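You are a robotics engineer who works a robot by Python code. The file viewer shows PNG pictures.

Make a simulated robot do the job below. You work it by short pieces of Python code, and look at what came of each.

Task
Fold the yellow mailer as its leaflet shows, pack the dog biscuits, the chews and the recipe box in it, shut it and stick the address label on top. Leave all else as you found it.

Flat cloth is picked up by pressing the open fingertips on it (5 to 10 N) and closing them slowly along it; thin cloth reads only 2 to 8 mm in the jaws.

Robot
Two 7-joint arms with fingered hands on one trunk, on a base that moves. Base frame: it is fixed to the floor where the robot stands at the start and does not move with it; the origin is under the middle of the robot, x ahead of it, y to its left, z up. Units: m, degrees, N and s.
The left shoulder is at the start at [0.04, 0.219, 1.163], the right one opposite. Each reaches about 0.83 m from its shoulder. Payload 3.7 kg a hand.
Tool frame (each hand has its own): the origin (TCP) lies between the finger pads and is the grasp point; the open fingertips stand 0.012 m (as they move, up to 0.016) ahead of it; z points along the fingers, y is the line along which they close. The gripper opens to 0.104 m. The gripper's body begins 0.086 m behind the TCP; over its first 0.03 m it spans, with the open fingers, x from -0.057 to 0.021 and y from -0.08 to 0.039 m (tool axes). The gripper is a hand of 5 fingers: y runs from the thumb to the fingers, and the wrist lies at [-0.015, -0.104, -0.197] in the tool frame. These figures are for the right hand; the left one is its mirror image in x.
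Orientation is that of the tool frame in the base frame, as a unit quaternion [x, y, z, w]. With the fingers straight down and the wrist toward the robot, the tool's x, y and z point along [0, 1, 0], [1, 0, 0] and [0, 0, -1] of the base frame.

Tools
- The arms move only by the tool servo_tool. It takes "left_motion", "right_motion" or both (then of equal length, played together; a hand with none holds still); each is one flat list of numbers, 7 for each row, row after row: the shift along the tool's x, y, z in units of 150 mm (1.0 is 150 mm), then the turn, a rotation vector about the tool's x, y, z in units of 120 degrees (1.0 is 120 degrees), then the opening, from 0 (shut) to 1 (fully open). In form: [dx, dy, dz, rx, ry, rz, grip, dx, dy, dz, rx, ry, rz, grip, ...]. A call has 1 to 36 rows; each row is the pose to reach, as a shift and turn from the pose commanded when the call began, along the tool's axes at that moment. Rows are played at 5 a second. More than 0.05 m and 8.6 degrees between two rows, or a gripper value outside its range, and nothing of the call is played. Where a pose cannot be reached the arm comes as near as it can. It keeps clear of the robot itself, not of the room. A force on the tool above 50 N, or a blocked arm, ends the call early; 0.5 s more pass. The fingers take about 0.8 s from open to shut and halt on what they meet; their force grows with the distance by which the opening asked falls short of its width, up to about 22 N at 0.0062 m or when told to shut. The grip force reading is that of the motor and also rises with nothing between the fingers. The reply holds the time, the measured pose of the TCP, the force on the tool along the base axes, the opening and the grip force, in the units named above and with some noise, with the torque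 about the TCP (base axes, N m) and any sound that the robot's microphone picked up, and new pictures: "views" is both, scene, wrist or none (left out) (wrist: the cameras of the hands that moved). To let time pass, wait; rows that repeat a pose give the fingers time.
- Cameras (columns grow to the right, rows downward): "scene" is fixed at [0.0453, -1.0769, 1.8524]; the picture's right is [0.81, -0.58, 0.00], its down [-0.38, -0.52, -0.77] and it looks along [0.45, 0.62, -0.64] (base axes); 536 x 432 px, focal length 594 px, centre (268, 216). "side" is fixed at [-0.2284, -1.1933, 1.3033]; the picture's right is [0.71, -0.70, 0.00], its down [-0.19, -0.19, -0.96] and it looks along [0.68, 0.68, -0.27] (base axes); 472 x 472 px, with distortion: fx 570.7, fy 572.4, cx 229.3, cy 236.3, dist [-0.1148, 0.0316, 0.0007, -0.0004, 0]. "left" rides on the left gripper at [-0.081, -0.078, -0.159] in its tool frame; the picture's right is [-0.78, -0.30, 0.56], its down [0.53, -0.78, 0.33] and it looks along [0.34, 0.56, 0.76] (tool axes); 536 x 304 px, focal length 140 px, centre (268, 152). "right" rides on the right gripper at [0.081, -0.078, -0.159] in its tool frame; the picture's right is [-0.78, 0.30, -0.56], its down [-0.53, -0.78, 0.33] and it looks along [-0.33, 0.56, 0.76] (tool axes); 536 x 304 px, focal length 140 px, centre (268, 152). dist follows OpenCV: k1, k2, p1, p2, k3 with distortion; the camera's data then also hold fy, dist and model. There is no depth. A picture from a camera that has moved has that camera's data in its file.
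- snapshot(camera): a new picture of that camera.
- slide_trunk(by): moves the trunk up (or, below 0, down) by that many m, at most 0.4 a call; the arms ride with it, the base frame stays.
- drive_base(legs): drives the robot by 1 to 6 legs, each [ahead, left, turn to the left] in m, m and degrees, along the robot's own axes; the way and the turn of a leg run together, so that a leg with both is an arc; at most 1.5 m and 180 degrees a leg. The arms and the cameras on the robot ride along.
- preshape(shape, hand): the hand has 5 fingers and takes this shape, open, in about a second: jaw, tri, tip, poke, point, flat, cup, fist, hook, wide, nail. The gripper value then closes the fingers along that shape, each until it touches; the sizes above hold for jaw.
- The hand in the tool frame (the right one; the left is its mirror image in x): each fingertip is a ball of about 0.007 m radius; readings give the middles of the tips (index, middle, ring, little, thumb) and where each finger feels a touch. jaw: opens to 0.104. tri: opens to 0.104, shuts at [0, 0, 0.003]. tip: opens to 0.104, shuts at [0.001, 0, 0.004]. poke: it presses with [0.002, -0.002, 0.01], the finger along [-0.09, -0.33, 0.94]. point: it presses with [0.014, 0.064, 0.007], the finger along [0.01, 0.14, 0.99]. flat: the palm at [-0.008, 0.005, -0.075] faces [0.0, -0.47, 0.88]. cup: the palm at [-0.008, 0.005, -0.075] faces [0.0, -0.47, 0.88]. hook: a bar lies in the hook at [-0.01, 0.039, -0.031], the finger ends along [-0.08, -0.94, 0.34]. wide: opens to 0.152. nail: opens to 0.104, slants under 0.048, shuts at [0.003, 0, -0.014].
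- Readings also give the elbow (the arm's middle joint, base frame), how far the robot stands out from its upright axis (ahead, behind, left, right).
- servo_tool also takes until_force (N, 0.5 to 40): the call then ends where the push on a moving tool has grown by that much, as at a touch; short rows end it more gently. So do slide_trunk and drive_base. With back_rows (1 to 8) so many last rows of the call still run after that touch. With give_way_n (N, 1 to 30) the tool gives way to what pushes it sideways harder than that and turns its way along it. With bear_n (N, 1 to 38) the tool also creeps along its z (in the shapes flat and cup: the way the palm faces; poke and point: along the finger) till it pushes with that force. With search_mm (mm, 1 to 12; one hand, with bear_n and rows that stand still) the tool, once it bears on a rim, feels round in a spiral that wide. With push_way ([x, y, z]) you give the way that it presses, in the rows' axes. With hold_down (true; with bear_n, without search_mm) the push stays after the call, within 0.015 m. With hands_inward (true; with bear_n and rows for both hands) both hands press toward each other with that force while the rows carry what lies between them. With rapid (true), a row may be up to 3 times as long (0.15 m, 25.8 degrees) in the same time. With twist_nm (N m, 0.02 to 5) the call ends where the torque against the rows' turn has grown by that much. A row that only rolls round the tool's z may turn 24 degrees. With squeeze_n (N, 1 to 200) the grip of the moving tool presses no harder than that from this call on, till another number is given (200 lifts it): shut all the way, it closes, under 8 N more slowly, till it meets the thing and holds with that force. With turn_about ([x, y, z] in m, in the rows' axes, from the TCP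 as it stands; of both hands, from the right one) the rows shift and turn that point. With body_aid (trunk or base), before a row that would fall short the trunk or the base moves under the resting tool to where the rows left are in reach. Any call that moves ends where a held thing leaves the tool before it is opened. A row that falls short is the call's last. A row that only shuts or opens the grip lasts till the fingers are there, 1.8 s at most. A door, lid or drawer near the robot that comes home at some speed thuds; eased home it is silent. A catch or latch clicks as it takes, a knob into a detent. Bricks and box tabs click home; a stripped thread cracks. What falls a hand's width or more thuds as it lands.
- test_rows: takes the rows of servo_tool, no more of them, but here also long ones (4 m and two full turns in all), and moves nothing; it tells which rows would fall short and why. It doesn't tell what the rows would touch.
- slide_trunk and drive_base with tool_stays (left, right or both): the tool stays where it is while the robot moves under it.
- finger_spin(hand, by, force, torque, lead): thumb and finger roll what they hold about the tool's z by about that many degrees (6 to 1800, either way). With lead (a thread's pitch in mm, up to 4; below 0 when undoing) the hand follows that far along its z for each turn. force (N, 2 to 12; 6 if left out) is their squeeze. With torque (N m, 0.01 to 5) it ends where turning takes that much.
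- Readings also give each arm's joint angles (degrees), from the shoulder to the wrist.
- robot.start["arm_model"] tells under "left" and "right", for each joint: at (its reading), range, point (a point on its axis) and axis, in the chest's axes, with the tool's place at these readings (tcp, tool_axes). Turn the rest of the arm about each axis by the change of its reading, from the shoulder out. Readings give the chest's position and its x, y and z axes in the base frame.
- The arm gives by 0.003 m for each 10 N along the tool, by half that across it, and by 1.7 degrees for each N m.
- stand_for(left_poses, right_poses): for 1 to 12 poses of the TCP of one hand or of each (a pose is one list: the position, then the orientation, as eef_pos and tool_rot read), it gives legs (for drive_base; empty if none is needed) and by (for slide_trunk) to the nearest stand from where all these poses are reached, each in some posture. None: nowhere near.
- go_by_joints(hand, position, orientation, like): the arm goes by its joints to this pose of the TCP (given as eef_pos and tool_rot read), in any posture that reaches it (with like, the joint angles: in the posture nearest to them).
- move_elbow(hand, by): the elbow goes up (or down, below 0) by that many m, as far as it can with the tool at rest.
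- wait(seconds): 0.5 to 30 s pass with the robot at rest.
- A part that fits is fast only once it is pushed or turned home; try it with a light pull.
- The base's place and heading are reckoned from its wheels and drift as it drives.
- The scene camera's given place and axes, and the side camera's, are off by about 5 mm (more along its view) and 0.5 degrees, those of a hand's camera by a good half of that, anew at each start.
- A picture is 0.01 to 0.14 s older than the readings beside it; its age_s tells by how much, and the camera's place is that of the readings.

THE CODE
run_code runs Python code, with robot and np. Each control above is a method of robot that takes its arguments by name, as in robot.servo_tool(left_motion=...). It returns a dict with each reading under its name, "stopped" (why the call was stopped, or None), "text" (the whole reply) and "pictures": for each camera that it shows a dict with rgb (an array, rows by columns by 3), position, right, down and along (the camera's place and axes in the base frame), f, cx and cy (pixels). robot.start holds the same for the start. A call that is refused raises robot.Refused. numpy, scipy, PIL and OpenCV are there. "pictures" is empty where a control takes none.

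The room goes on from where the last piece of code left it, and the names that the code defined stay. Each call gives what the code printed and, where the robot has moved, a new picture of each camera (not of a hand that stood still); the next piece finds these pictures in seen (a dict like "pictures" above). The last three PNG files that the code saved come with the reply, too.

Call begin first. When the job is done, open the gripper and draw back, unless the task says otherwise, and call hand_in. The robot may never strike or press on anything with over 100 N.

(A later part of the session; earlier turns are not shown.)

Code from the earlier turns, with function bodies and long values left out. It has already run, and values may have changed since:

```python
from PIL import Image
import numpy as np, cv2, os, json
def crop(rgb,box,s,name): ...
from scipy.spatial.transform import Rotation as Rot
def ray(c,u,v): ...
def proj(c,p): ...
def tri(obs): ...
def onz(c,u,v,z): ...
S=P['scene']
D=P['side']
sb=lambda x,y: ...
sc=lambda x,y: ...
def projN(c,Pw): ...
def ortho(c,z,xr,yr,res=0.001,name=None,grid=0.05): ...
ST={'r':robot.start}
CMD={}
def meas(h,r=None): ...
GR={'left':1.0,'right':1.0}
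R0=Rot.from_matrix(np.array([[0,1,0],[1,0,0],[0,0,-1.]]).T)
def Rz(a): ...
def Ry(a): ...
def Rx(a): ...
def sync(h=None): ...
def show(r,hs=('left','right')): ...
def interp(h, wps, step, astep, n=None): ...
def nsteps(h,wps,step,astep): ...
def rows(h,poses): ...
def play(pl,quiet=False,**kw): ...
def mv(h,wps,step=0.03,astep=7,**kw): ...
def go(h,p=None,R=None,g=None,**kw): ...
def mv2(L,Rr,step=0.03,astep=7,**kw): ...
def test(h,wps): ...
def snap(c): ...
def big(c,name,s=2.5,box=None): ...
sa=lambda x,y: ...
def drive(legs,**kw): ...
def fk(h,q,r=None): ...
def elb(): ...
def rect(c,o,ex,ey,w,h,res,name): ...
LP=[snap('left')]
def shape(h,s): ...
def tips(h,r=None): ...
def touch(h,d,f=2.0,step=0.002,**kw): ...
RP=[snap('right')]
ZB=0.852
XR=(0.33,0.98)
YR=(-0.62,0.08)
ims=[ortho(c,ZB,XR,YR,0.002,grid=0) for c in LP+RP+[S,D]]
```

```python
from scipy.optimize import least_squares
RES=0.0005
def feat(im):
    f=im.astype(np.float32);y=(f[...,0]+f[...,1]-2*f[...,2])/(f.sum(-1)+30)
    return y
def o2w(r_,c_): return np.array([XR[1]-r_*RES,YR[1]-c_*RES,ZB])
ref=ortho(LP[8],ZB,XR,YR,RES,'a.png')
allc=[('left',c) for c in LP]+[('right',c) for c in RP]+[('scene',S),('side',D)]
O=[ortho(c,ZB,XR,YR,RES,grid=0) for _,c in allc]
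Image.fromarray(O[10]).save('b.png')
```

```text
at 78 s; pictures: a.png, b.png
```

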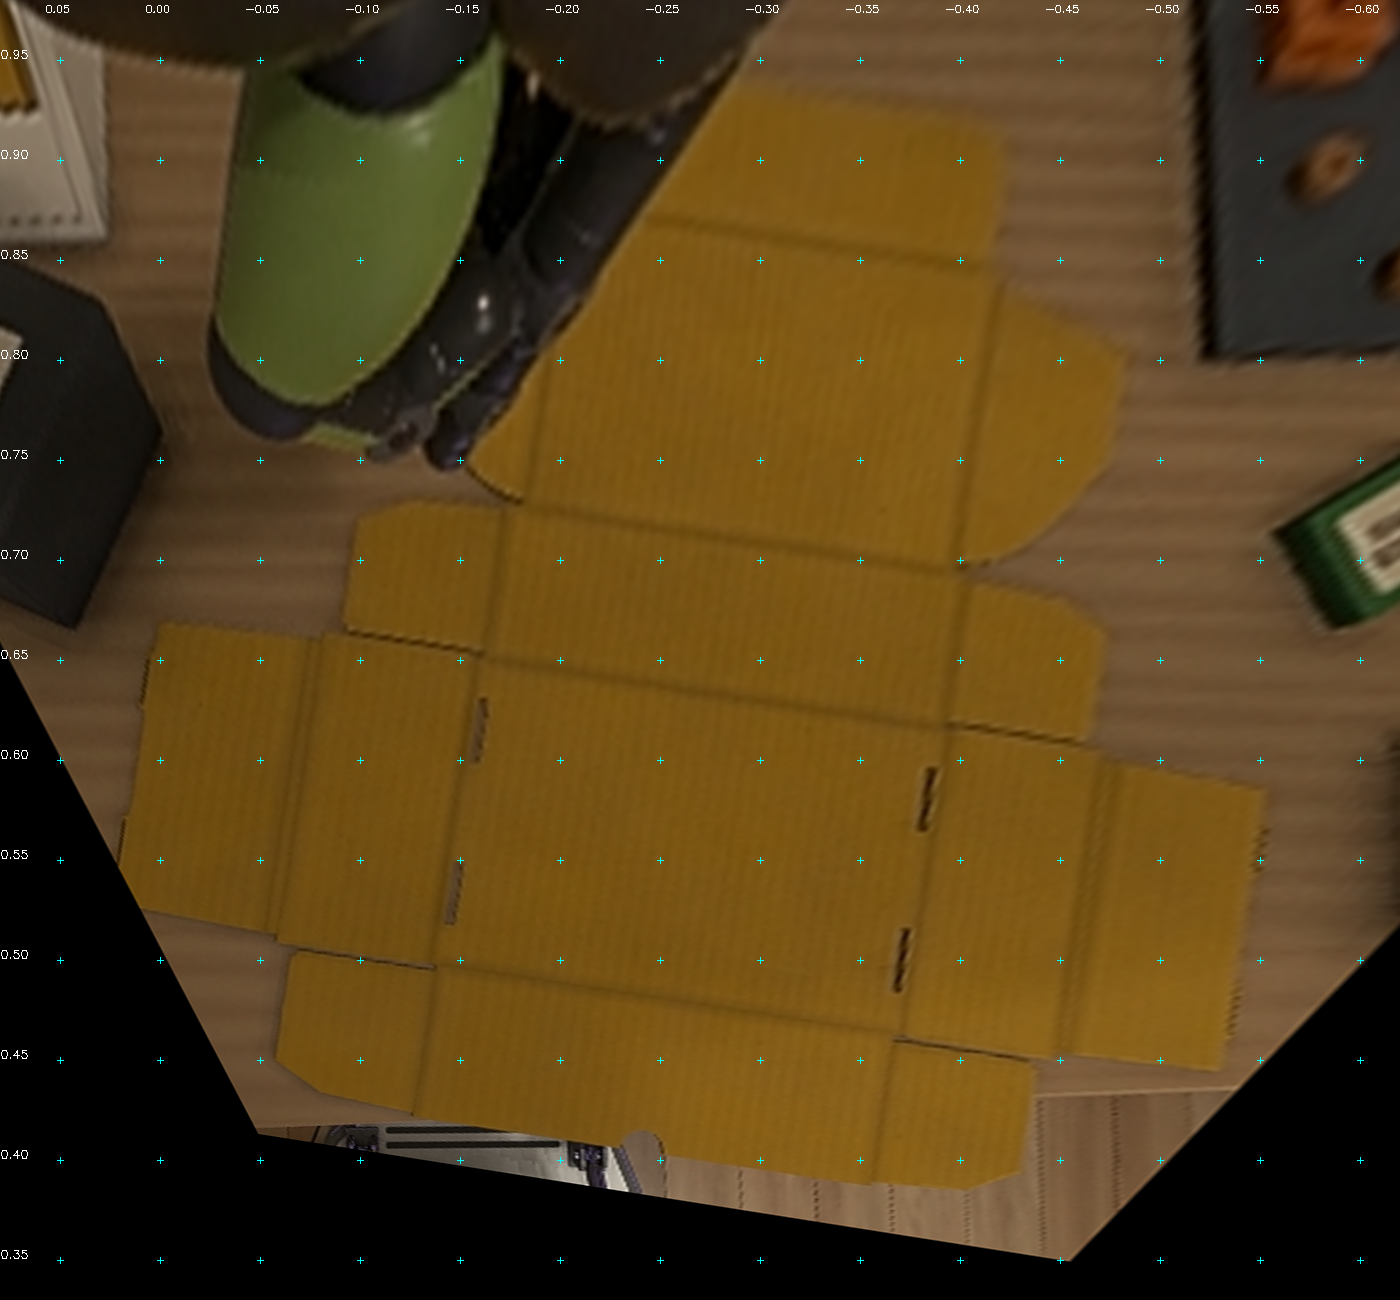

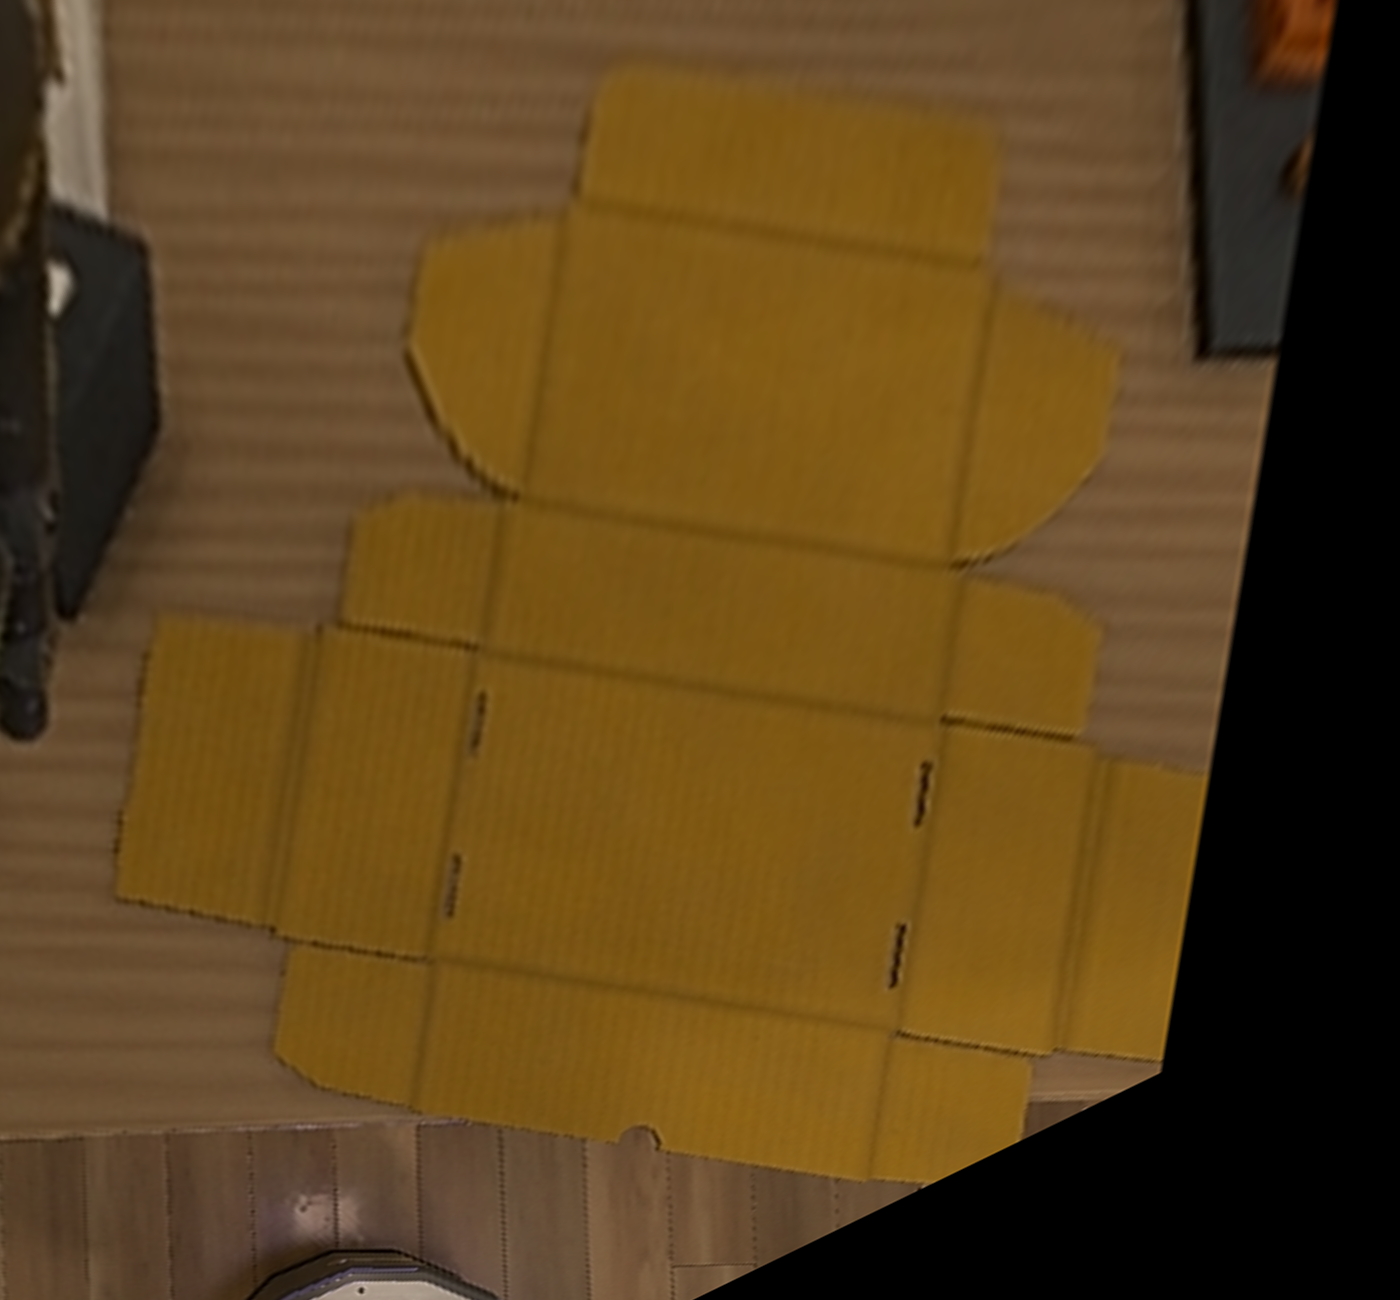

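```python
# key points: (reference image, col,row)
KP=[(8,160,625),(8,360,518),(8,278,1060),(8,320,1090),(8,642,1135),(8,1020,1172),(8,970,1188),(8,1220,1070),(8,1268,790),(8,1105,632),(8,1127,358),(8,1005,135),(8,970,575),(8,1000,280),(8,1040,1065),(8,1095,745),(8,290,945),(8,340,632),(8,481,730),(8,454,892),(8,928,798),(8,902,960),
    (10,610,72),(10,425,242),(10,410,350),(10,572,205),(10,505,497),(10,120,898)]
FO=[cv2.GaussianBlur(feat(o),(0,0),3) for o in O]
obs=[];W=36;Sx=36
for k,(ri,c_,r_) in enumerate(KP):
    T=FO[ri][r_-W:r_+W,c_-W:c_+W]
    for i,F in enumerate(FO):
        r0=max(0,r_-W-Sx);c0=max(0,c_-W-Sx)
        m=cv2.matchTemplate(F[r0:r_+W+Sx,c0:c_+W+Sx],T,cv2.TM_CCOEFF_NORMED)
        _,mx,_,loc=cv2.minMaxLoc(m)
        rr,cc=r0+loc[1]+W,c0+loc[0]+W
        patch=O[i][rr-W:rr+W,cc-W:cc+W].astype(int).sum(-1)
        if mx>(0.9 if k not in(18,19,20,21) else 0.7) and (patch<90).mean()<0.02 and 0<loc[0]<m.shape[1]-1 and 0<loc[1]<m.shape[0]-1:
            obs.append((k,i,proj(allc[i][1],o2w(rr,cc))))
print(len(obs),[sum(o[1]==i for o in obs) for i in range(len(O))])
names=['left','right','scene','side']
def fix(c,e):
    c=dict(c);A=np.array([c['right'],c['down'],c['along']]).T
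    c['position']=np.array(c['position'])+A@e[:3];B=A@Rot.from_rotvec(e[3:6]).as_matrix()
    c['right'],c['down'],c['along']=B.T;return c
def resid(x):
    E=x[:24].reshape(4,6);Q=x[24:].reshape(-1,2);cs=[fix(c,E[names.index(n)]) for n,c in allc];o=[]
    for k,i,uv in obs:
        o+=list(proj(cs[i],[*Q[k],ZB])-uv)
    for j in range(4):
        s=(0.003,0.005) if j<2 else (0.009,0.009)
        o+=list(E[j,:3]/s[0]*0.5)+list(E[j,3:]/s[1]*0.5)
    return np.array(o)
x0=np.concatenate([np.zeros(24)]+[o2w(r_,c_)[:2] for _,c_,r_ in KP])
sol=least_squares(resid,x0,loss='soft_l1',f_scale=0.7,x_scale=0.003)
print(np.median(abs(resid(x0))),np.median(abs(sol.fun)))
CAL={n:sol.x[6*j:6*j+6] for j,n in enumerate(names)}
for n in names: print(n,CAL[n][:3]*1000,np.degrees(CAL[n][3:]))
Q=sol.x[24:].reshape(-1,2);print(Q[18:22])
def cam(n,c=None): return fix(c if c is not None else snap(n),CAL[n])
# box frame: u to the right along the floor's long side, v to the back, origin in the floor's middle
C0=Q[18:22].mean(0);dv=(Q[18]+Q[20]-Q[19]-Q[21]);du=(Q[20]+Q[21]-Q[18]-Q[19])
print(C0,np.degrees(np.arctan2(dv[1],dv[0])),np.degrees(np.arctan2(du[1],du[0]))+90,np.linalg.norm(du)/2,np.linalg.norm(dv)/2)
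BOX={'c':np.array([*C0,ZB]),'a':np.degrees(np.arctan2(du[1],du[0]))+90}
def bw(u,v,w=0,B=None):
    B=B or BOX;return B['c']+Rz(B['a']).apply([v,-u,w])
def wb(p,B=None):
    B=B or BOX;q=Rz(-B['a']).apply(np.array(p)-B['c']);return np.stack([-q[...,1],q[...,0],q[...,2]],-1)
def bortho(c,w,ur,vr,res,name=None,grid=0.02):
    U,V=np.meshgrid(np.arange(ur[0],ur[1],res),np.arange(vr[1],vr[0],-res))
    Pw=BOX['c']+np.stack([V,-U,U*0+w],-1)@Rz(BOX['a']).as_matrix().T
    u,v=projN(c,Pw);im=cv2.remap(np.ascontiguousarray(c['rgb']).astype(np.uint8),u.astype(np.float32),v.astype(np.float32),cv2.INTER_CUBIC)
    return gridit(im,ur,vr,res,name,grid)
def gridit(im,ur,vr,res,name,grid):
    if grid:
        for v in np.arange(np.ceil(vr[0]/grid)*grid,vr[1],grid):
            r_=int(round((vr[1]-v)/res));cv2.putText(im,'%d'%round(v*1000),(0,r_+3),0,0.35,(255,255,255),1)
            for u in np.arange(np.ceil(ur[0]/grid)*grid,ur[1],grid): cv2.drawMarker(im,(int(round((u-ur[0])/res)),r_),(0,255,255),cv2.MARKER_CROSS,4,1)
        for u in np.arange(np.ceil(ur[0]/grid)*grid,ur[1],grid): cv2.putText(im,'%d'%round(u*1000),(int(round((u-ur[0])/res))-12,10),0,0.33,(255,255,255),1)
    if name: Image.fromarray(im).save(name)
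    return im
st=np.array([bortho(cam(n,c),0,(-0.3,0.3),(-0.18,0.40),0.0005,grid=0).astype(float) for n,c in allc[:11]])
st[(st.sum(-1)<90)]=np.nan
gridit(np.clip(np.nan_to_num(np.nanmedian(st,0))*1.5,0,255).astype(np.uint8),(-0.3,0.3),(-0.18,0.40),0.0005,'a.png',0.02);
```

```text
339 [22, 18, 13, 17, 11, 9, 12, 17, 20, 12, 23, 22, 21, 15, 15, 12, 13, 21, 24, 22]
1.1929145821613218 0.2653997215637176
left [-0.8973  3.4928 -1.0045] [-0.002   0.4385  0.1141]
right [ 0.1054  0.483  -0.2618] [-0.1716 -0.0856  0.0906]
scene [ 3.5935 -5.4521 -2.821 ] [-0.0375 -0.0029 -0.1812]
side [-5.6189 -3.7162  1.4003] [-0.315  -0.0563  0.0137]
[[ 0.6118 -0.1575]
 [ 0.5321 -0.1438]
 [ 0.5756 -0.3799]
 [ 0.4961 -0.3673]]
[ 0.5539 -0.2621] -9.347698817051727 -9.191334121458723 0.22583372673520316 0.08072228097872072
code15:61: RuntimeWarning: All-NaN slice encountered
  gridit(np.clip(np.nan_to_num(np.nanmedian(st,0))*1.5,0,255).astype(np.uint8),(-0.3,0.3),(-0.18,0.40),0.0005,'a.png',0.02);
at 78 s; pictures: a.png
```

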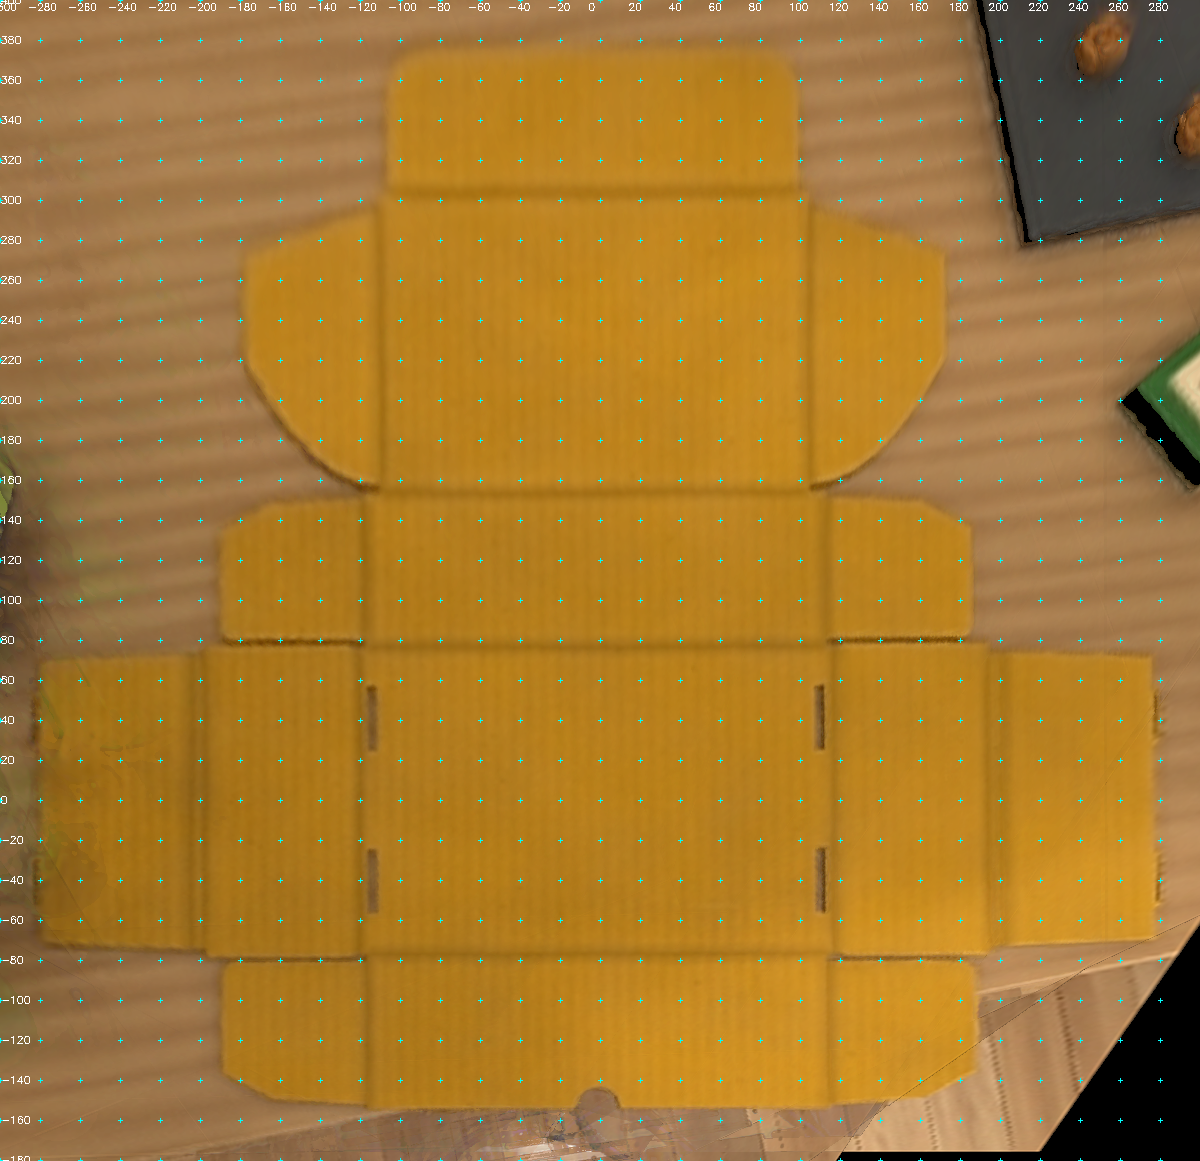

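```python
BOX['c']=bw(-0.0015,0)
ANG=dict(F=0,B=0,eFL=0,eFR=0,eBL=0,eBR=0,L=0,R=0,L1=0,R1=0,L2=0,R2=0,lid=0,wL=0,wR=0,T=0)
def hinge(p,ax,a):
    Rm=Rot.from_rotvec(np.array(ax,float)*np.radians(a)).as_matrix();T=np.eye(4);T[:3,:3]=Rm;p=np.array([p[0],p[1],0.])/1000;T[:3,3]=p-Rm@p;return T
def frames(A):
    T={'floor':np.eye(4)}
    T['F']=hinge((0,-77),(-1,0,0),A['F']);T['B']=hinge((0,77),(1,0,0),A['B'])
    T['lid']=T['B']@hinge((0,154),(1,0,0),A['lid']);T['T']=T['lid']@hinge((0,305),(1,0,0),A['T'])
    for s,n in((1,'R'),(-1,'L')):
        ax=(0,-s,0)
        T['eF'+n]=T['F']@hinge((115*s,0),ax,A['eF'+n]);T['eB'+n]=T['B']@hinge((115*s,0),ax,A['eB'+n])
        T[n]=hinge((119*s,0),ax,A[n]);T[n+'1']=T[n]@hinge((196*s,0),ax,A[n+'1']);T[n+'2']=T[n+'1']@hinge((203*s,0),ax,A[n+'2'])
        T['w'+n]=T['lid']@hinge((107.5*s,0),ax,A['w'+n])
    return T
POLY={'floor':[(-119,-77),(119,-77),(119,77),(-119,77)],'F':[(-115,-77),(115,-77),(115,-154),(11,-154),(7,-146),(0,-143),(-7,-146),(-11,-154),(-115,-154)],'B':[(-115,77),(115,77),(115,154),(-115,154)],
 'lid':[(-107.5,154),(107.5,154),(107.5,305),(-107.5,305)],'T':[(-103,305),(103,305),(103,360),(98,372),(86,377),(-86,377),(-98,372),(-103,360)]}
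for s,n in((1,'R'),(-1,'L')):
    m=lambda l,sv=1:[(s*a,sv*b) for a,b in l]
    ear=[(115,80),(188,81),(188,136),(165,149),(115,152)]
    POLY['eB'+n]=m(ear);POLY['eF'+n]=m(ear,-1)
    POLY[n]=m([(119,-78),(196,-78),(196,78),(119,78)]);POLY[n+'1']=m([(196,-74),(203,-74),(203,74),(196,74)]);POLY[n+'2']=m([(203,-74),(278,-71),(278,71),(203,74)])
    POLY['w'+n]=m([(107.5,157),(124,161),(143,173),(162,196),(175,222),(175,273),(107.5,297)])
def pan(n,u,v,w=0,A=None):
    "box-frame point (m) of the flat-blank point (mm) on panel n"
    return (frames(A or ANG)[n]@np.array([u/1000,v/1000,w/1000,1]))[:3]
def polys(A=None,B=None):
    T=frames(A or ANG);return {n:np.array([bw(*(T[n]@np.array([u/1000,v/1000,0,1]))[:3],B=B) for u,v in pl]) for n,pl in POLY.items()}
def over(c,name,s=2.5,box=None,A=None,only=None,pts=(),gain=1.35,draw=True):
    box=box or (0,0,c['rgb'].shape[1],c['rgb'].shape[0])
    im=Image.fromarray(c['rgb']).crop(box);im=np.array(im.resize((int(im.width*s),int(im.height*s)),Image.LANCZOS))
    im=np.clip(im*gain,0,255).astype(np.uint8)
    tf=lambda u,v:np.stack([(u-box[0]+0.5)*s-0.5,(v-box[1]+0.5)*s-0.5],-1)
    for n,pl in (polys(A).items() if draw else []):
        if only and n not in only: continue
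        for a,b in zip(pl,np.roll(pl,-1,0)):
            k=max(2,int(np.linalg.norm(a-b)/0.004));q=tf(*projN(c,np.linspace(a,b,k)))
            for x,y in q:
                if 0<=x<im.shape[1] and 0<=y<im.shape[0]: cv2.circle(im,(int(round(x)),int(round(y))),1,(0,255,255),-1)
    for p in pts:
        x,y=tf(*projN(c,np.array(p)));cv2.drawMarker(im,(int(x),int(y)),(255,0,0),cv2.MARKER_CROSS,12,1)
    if name: Image.fromarray(im).save(name)
    return im
def RB(yaw=0,pitch=0,roll=0): return Rz(BOX['a']+yaw)*Ry(-pitch)*Rx(roll)*R0
def at(pt,uvw,R): return bw(*(np.array(uvw)/1000))-R.apply(pt)
def tb(h): return np.round(wb(tips(h))*1000,1)
MID=np.array([-0.0108,0.1,-0.0134])
shape('left','jaw');shape('right','flat')
for yw in(-45,-70): test('left',[(at([0,0,0],(-30,10,100),RB(yw)),RB(yw)),(at([0,0,0],(-30,10,10),RB(yw)),RB(yw))])
for yw,pt in((15,25),(30,25),(15,15)):
    R=RB(yw,pt);test('right',[(at(MID,(80,-190,100),R),R),(at(MID,(80,-190,-22),R),R),(at(MID,(80,-140,-22),R),R),(at(MID,(80,-60,60),R),R)])
```

```text
jaw 0.0924 [[-0.0049, 0.0539, 0.0041], [0.0108, 0.0507, 0.0042], [0.0271, 0.0523, 0.0018], [0.0423, 0.047, -0.0157], [-0.0005, -0.0549, 0.003]]
flat 0.0 [[0.0114, 0.0922, -0.0193], [-0.0114, 0.0991, -0.0133], [-0.0328, 0.0922, -0.0177], [-0.0538, 0.0657, -0.0269], [0.0477, 0.0518, -0.046]]
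every row is in reach
left fingertips at the last pose, as now bent (base frame): [[0.597, -0.283, 0.86], [0.612, -0.274, 0.859], [0.625, -0.265, 0.862], [0.637, -0.253, 0.882], [0.533, -0.184, 0.86]]
every row is in reach
left fingertips at the last pose, as now bent (base frame): [[0.573, -0.29, 0.86], [0.59, -0.288, 0.859], [0.606, -0.286, 0.862], [0.621, -0.28, 0.882], [0.557, -0.173, 0.861]]
right hand would fall short: row 1, 2, 3, 4 (row 1: joint 4 at its end (1 is at the shoulder); short by 0.25 m and 18.0 degrees; another posture of the arm reaches the last pose; with body_aid the robot looks for a place from which the rows are in reach)
right fingertips at the last pose, as now bent (base frame): [[0.47, -0.308, 0.912], [0.481, -0.329, 0.91], [0.475, -0.352, 0.911], [0.449, -0.375, 0.908], [0.419, -0.276, 0.919]]
right hand would fall short: row 1, 2, 3, 4 (row 1: joint 4 at its end (1 is at the shoulder); short by 0.233 m and 23.0 degrees; another posture of the arm reaches the last pose; with body_aid the robot looks for a place from which the rows are in reach)
right fingertips at the last pose, as now bent (base frame): [[0.465, -0.312, 0.912], [0.481, -0.329, 0.91], [0.481, -0.353, 0.911], [0.463, -0.382, 0.908], [0.408, -0.294, 0.919]]
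right hand would fall short: row 1, 2, 3, 4 (row 1: joint 4 at its end (1 is at the shoulder); short by 0.237 m and 11.0 degrees; another posture of the arm reaches the last pose; with body_aid the robot looks for a place from which the rows are in reach)
right fingertips at the last pose, as now bent (base frame): [[0.47, -0.308, 0.914], [0.481, -0.329, 0.91], [0.475, -0.352, 0.913], [0.45, -0.375, 0.915], [0.421, -0.276, 0.929]]
at 80 s; pictures: scene, right, left, side
```

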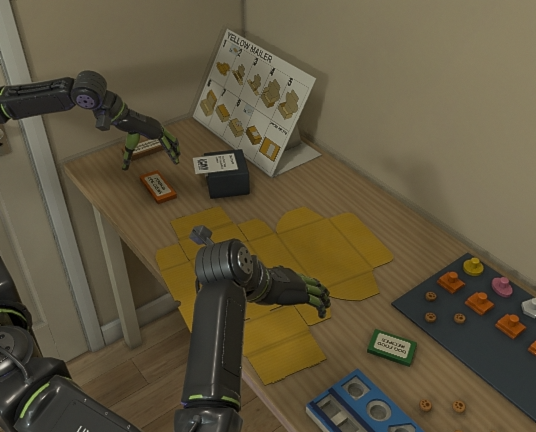

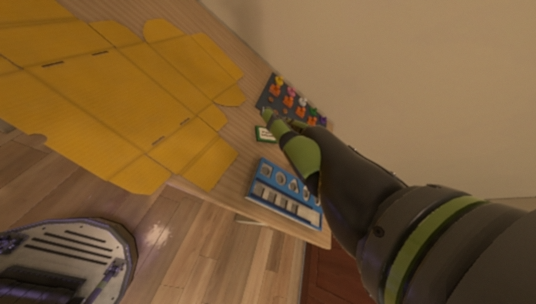

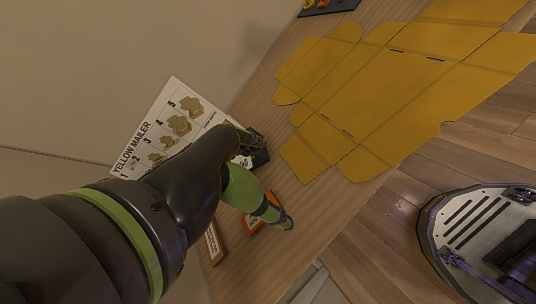

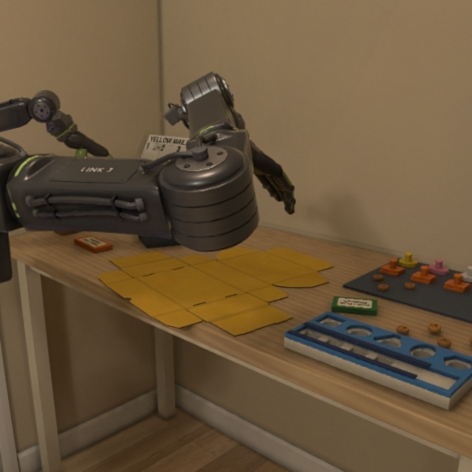

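```python
def tq(h,wps):
    ps=interp(h,wps,9,999);r=robot.test_rows(**{h+'_motion':rows(h,ps)});return r['text'].split('\n')[0]
WR={'right':np.array([-0.015,-0.104,-0.197]),'left':np.array([0.015,-0.104,-0.197])}
def sh(h):
    return fk(h,ST['r'][h+'_joint angles'])[2][1]
def wdist(h,p,R): return np.linalg.norm(p+R.apply(WR[h])-sh(h))
print(sh('right'),sh('left'))
for yw,pt in((15,15),(35,15),(50,15),(50,25),(65,15)):
    R=RB(yw,pt);w=[(at(MID,(80,-100,80),RB(yw,0)),RB(yw,0)),(at(MID,(80,-185,20),R),R),(at(MID,(80,-185,-22),R),R),(at(MID,(80,-140,-22),R),R),(at(MID,(80,-60,60),R),R)]
    print(yw,pt,[round(wdist('right',*x),2) for x in w],tq('right',w))
```

```text
[ 0.0401 -0.4761  1.1746] [ 0.0391 -0.0378  1.1739]
15 15 [np.float64(0.24), np.float64(0.24), np.float64(0.27), np.float64(0.28), np.float64(0.27)] right hand would fall short: row 2, 4 (row 2: joint 4 at its end (1 is at the shoulder); short by 0.075 m and 10.0 degrees; another posture of the arm reaches the last pose; with body_aid the robot looks for a place from which the rows are in reach)
35 15 [np.float64(0.24), np.float64(0.21), np.float64(0.25), np.float64(0.27), np.float64(0.27)] right hand would fall short: row 2, 3, 4, 5 (row 2: joint 4 at its end (1 is at the shoulder); short by 0.106 m and 14.0 degrees; another posture of the arm reaches the last pose; with body_aid the robot looks for a place from which the rows are in reach)
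50 15 [np.float64(0.26), np.float64(0.22), np.float64(0.26), np.float64(0.28), np.float64(0.29)] right hand would fall short: row 2 (row 2: joint 4 at its end (1 is at the shoulder); short by 0.068 m and 9.0 degrees; another posture of the arm reaches the last pose; with body_aid the robot looks for a place from which the rows are in reach)
50 25 [np.float64(0.26), np.float64(0.25), np.float64(0.29), np.float64(0.31), np.float64(0.31)] right hand would fall short: row 3 (row 3: joint 5, 7 at its end (1 is at the shoulder); short by 0.043 m and 1.0 degrees; another posture of the arm reaches the last pose; with body_aid the robot looks for a place from which the rows are in reach)
65 15 [np.float64(0.3), np.float64(0.26), np.float64(0.29), np.float64(0.32), np.float64(0.34)] every row is in reach
at 80 s; pictures: scene, side
```

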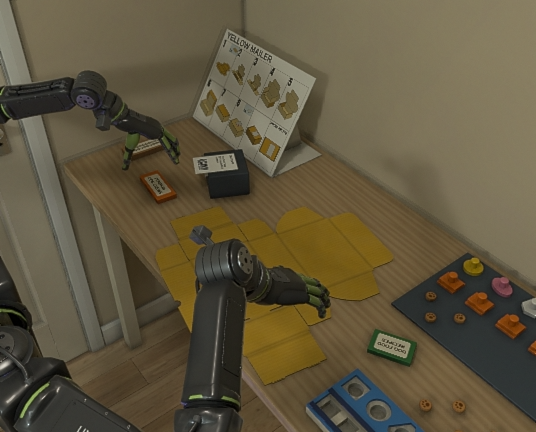

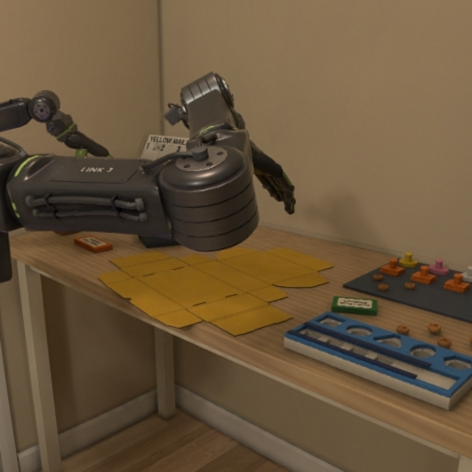

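```python
shape('right','nail')
w=[([0.56,-0.30,0.98],RB(10))];print(tq('right',w));mv('right',w,views='none',quiet=True)
w=[([0.56,-0.07,0.93],RB(-30))];print(tq('left',w));mv('left',w,views='none',quiet=True)
ims=[]
for g in(0.7,0.45,0.3,0.1):
    r=go('right',None,None,g,quiet=True,views='none');print(g,r['right_gripper_width'],r['right_fingertips'])
    c=cam('left');u=proj(c,meas('right')[0]).astype(int);print(u)
    ims.append(over(c,None,4,(u[0]-70,u[1]-70,u[0]+110,u[1]+50),draw=False,gain=1.8))
Image.fromarray(np.vstack([np.hstack(ims[:2]),np.hstack(ims[2:])])).save('a.png')
```

```text
nail 0.093 [[0.0007, 0.059, 0.0016], [-0.0086, -0.0037, -0.0448], [-0.0258, -0.0064, -0.0479], [-0.0369, -0.009, -0.0549], [0.0073, -0.0533, 0.0035]]
every row is in reach
every row is in reach
0.7 0.0726 [[-0.0006, 0.0395, 0.0052], [-0.0089, -0.0034, -0.0476], [-0.0249, -0.0068, -0.0563], [-0.0366, -0.0082, -0.0623], [0.0, -0.0398, 0.0033]]
[322   0]
0.45 0.0467 [[0.001, 0.0299, -0.0139], [-0.009, -0.0029, -0.0469], [-0.0249, -0.0068, -0.0563], [-0.0366, -0.0082, -0.0623], [0.0011, -0.0303, -0.014]]
[322   0]
0.3 0.0319 [[0.0019, 0.023, -0.0138], [-0.0074, -0.0038, -0.0474], [-0.025, -0.0068, -0.0555], [-0.0372, -0.008, -0.0609], [0.0019, -0.0237, -0.015]]
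[322   0]
0.1 0.0099 [[0.0029, 0.0123, -0.0129], [-0.0091, -0.0033, -0.0475], [-0.025, -0.0068, -0.0555], [-0.0367, -0.0075, -0.0623], [0.0033, -0.0126, -0.015]]
[322   0]
at 92 s; pictures: scene, right, left, side, a.png
```

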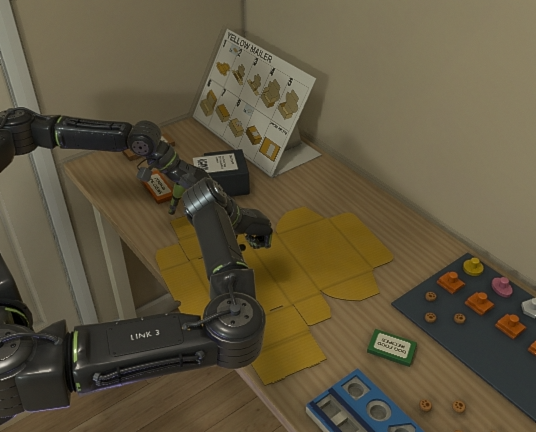

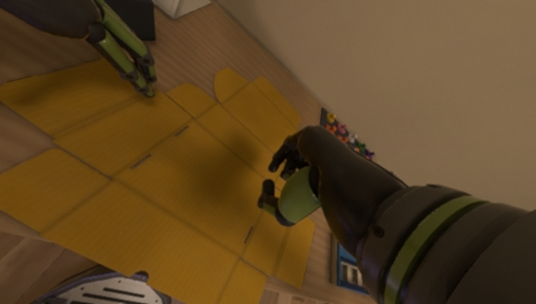

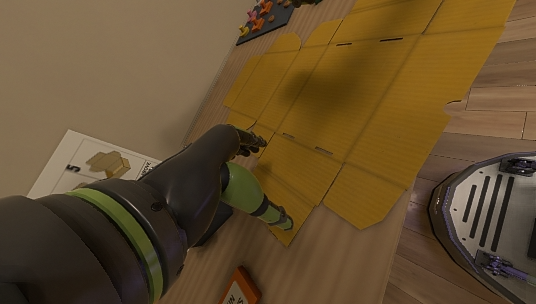

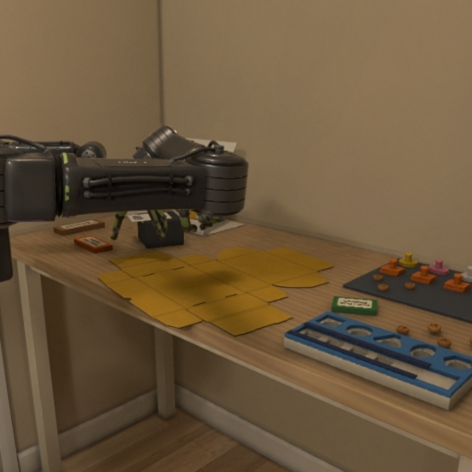

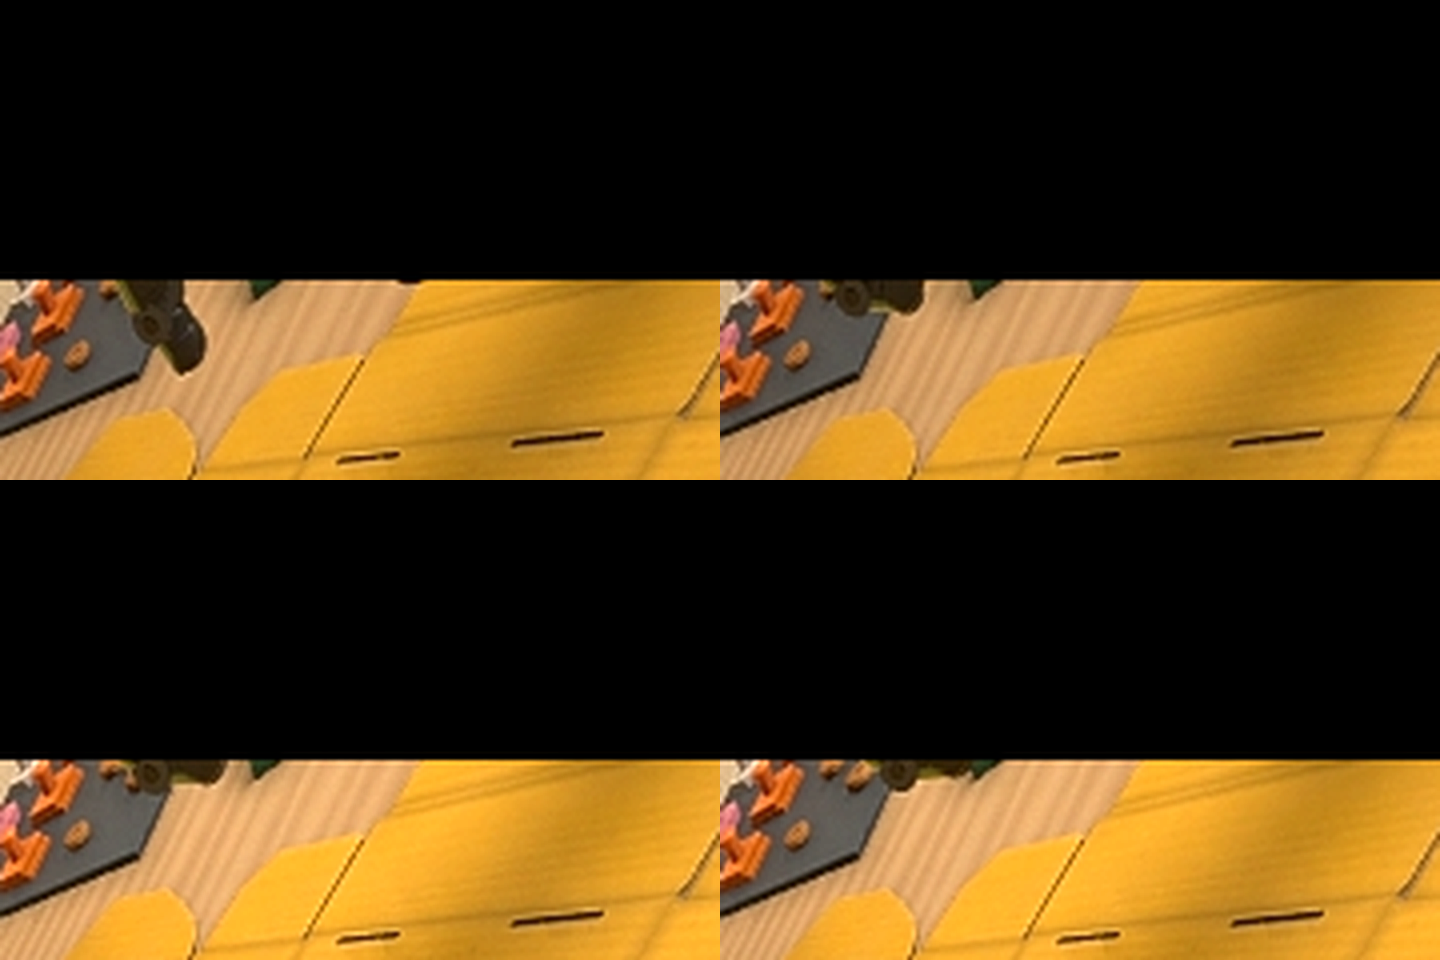

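```python
go('right',[0.56,-0.28,0.885],RB(10),0.42,views='none',quiet=True)
w=[([0.55,-0.09,0.90],RB(-35))];mv('left',w,views='none',quiet=True)
c=cam('left');u=proj(c,meas('right')[0]).astype(int);print(u)
over(c,'a.png',7,(u[0]-80,max(0,u[1]-80),u[0]+110,u[1]+40),draw=False,gain=2.2,pts=tips('right')[[0,4]])
c=cam('right');over(c,'b.png',6,(200,110,380,250),draw=False,gain=2.0,pts=tips('right')[[0,4]]);
```

```text
[308  71]
at 95 s; pictures: scene, right, left, side, a.png, b.png
```

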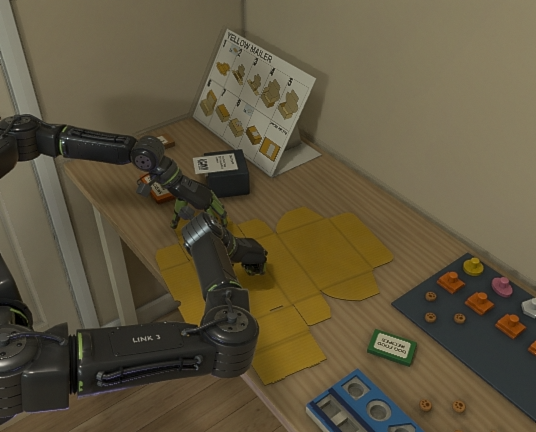

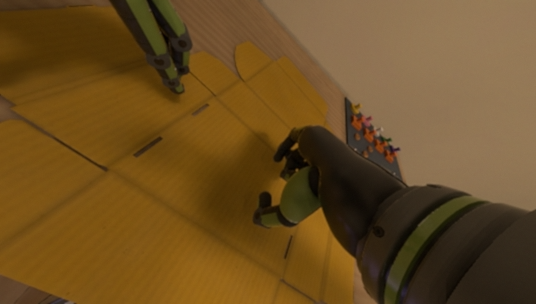

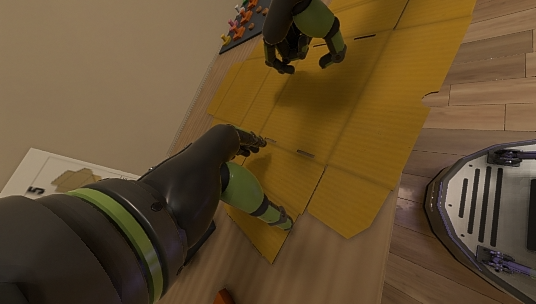

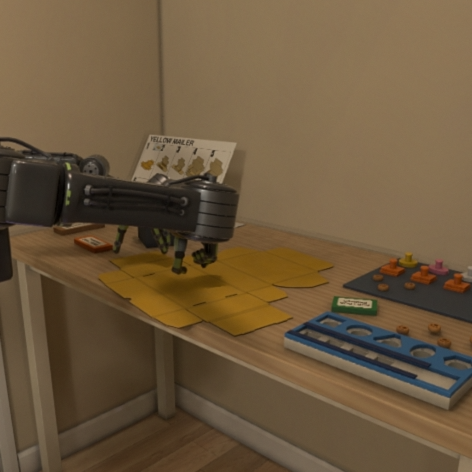

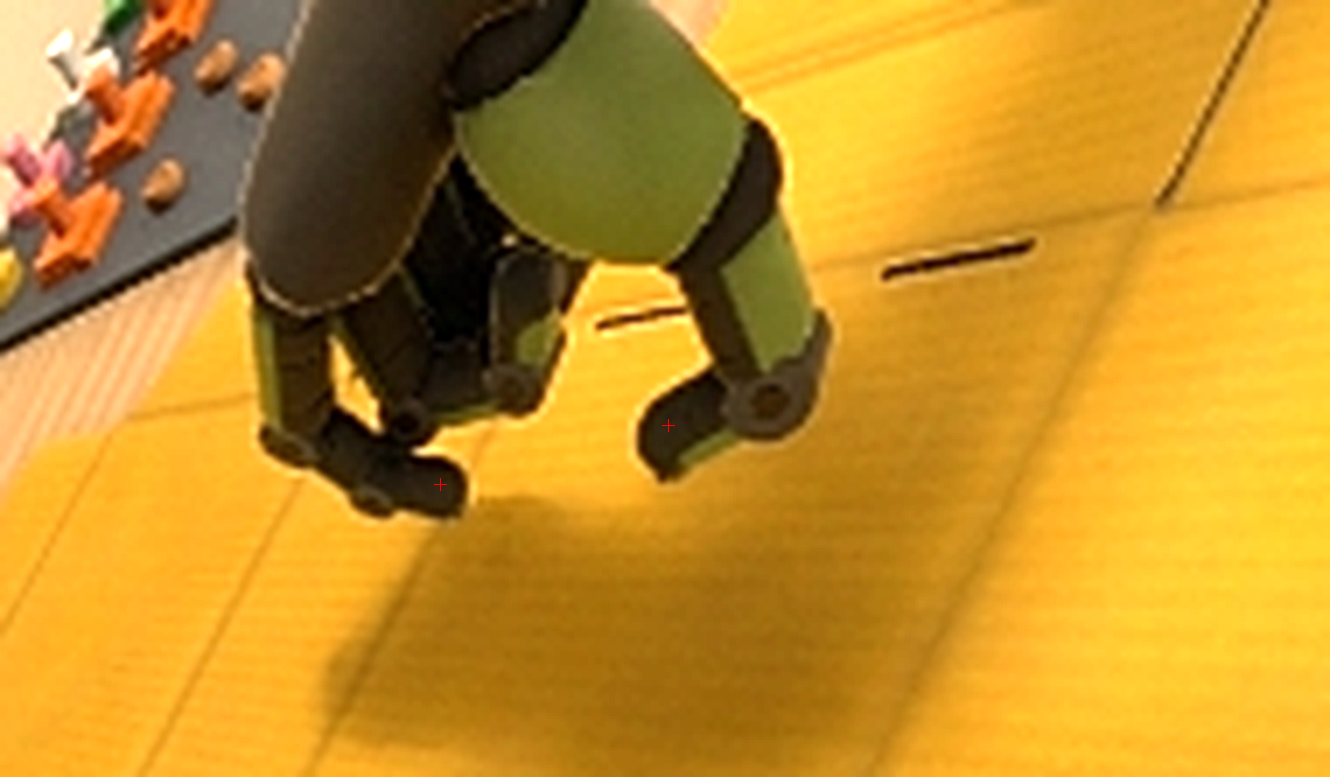

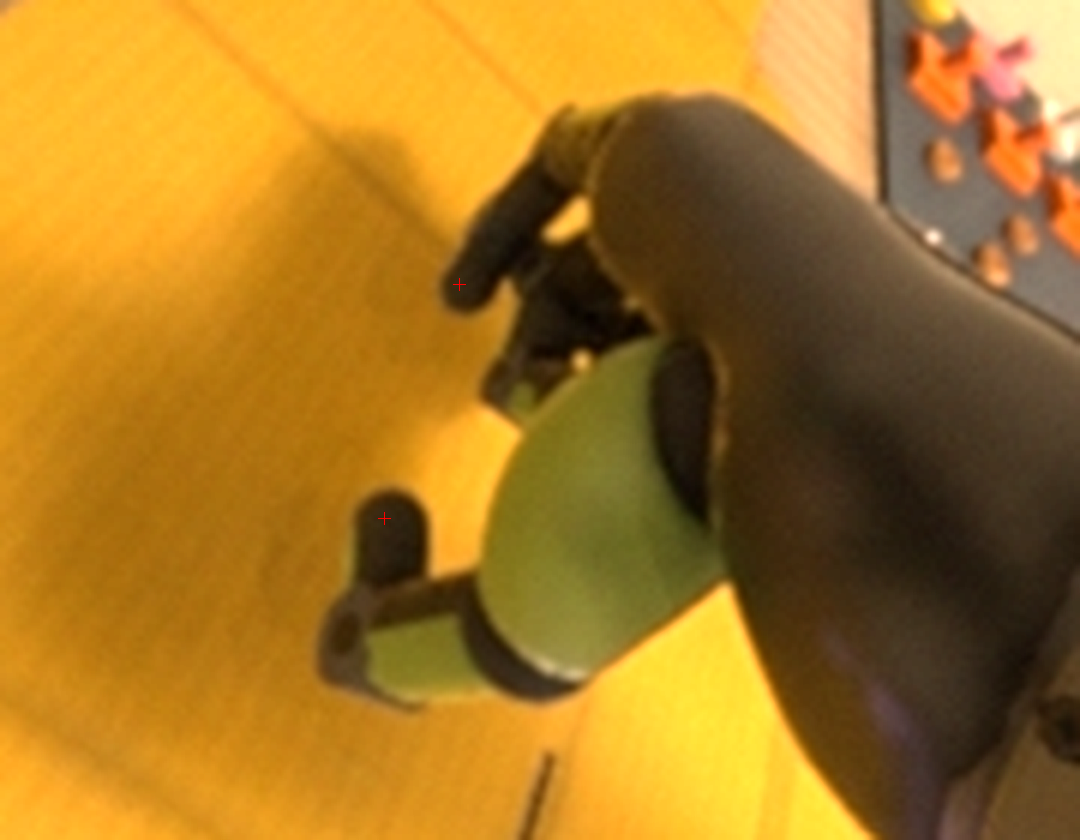

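```python
def held(h,n=1): return [(CMD[h][0],CMD[h][1],GR[h])]*n
def press(h,f=8,n=5,**kw): return play({h:held(h,n)},bear_n=f,hold_down=True,**kw)
TH=np.array([0.001,-0.0303,-0.014])
Rf=RB(10,28)
w=[(at(TH,(80,-120,70),Rf),Rf,0.45),(at(TH,(80,-175,30),Rf),Rf),(at(TH,(80,-175,-14),Rf),Rf),(at(TH,(80,-148,-14),Rf),Rf)]
print(tq('right',w))
mv('right',w[:2],views='none',quiet=True)
Rl=RB(-70)
wl=[(at([0,0,0],(-45,5,50),Rl),Rl,1.0),(at([0,0,0],(-45,5,15),Rl),Rl,1.0)]
print(tq('left',wl));mv('left',wl,views='none',quiet=True)
r=press('left',8);print(tb('left'))
mv('right',w[2:3],step=0.01,views='none');print(tb('right'))
over(cam('left'),'a.png',pts=tips('right')[[0,4]]);over(cam('right'),'b.png',pts=tips('right')[[0,4]]);
```

```text
every row is in reach
every row is in reach
t=100.6 stop=None
 l p=[ 0.5673 -0.2177  0.8619] dp=[0. 0. 0.] dA=0.0 F=[-1.0, 1.3, 8.3] T=[-0.37, -0.14, -0.02] w=0.1033 gf=0.0
  | left_touch: [-, [0.0094, 0.061, 0.0105], -, -, [-0.0001, -0.0601, 0.0092]]
  | left joints allow a turn about the tool's z of: [40.0, -170.0]
[[  12.2   20.2    8.3]
 [   7.6   35.9    7.6]
 [   2.4   52.    10.3]
 [  -5.3   65.5   29.5]
 [-100.7  -14.5    7. ]]
t=101.8 stop=None
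 r p=[ 0.4    -0.3104  0.8465] dp=[-1.9  1.8  6.6] dA=0.5 F=[0.3, 0.4, -0.8] T=[-0.01, -0.04, 0.01] w=0.0463 gf=0.1
  | left_touch: [-, [0.0096, 0.0617, 0.0116], -, -, [0.0, -0.0607, 0.0089]]
  | right hand out of reach, approached as far as the arm can: row 5 (row 5: joint 3, 5 at its end (1 is at the shoulder); short by 0.009 m and 0.0 degrees)
  | right joints allow a turn about the tool's z of: [300.0, 0.0]
[[  69.6 -124.4   21. ]
 [  87.  -167.6   34.8]
 [ 103.9 -171.7   40.2]
 [ 116.1 -173.5   45.8]
 [  76.7 -178.7   -6.6]]
at 102 s; pictures: scene, right, left, side, a.png, b.png
```

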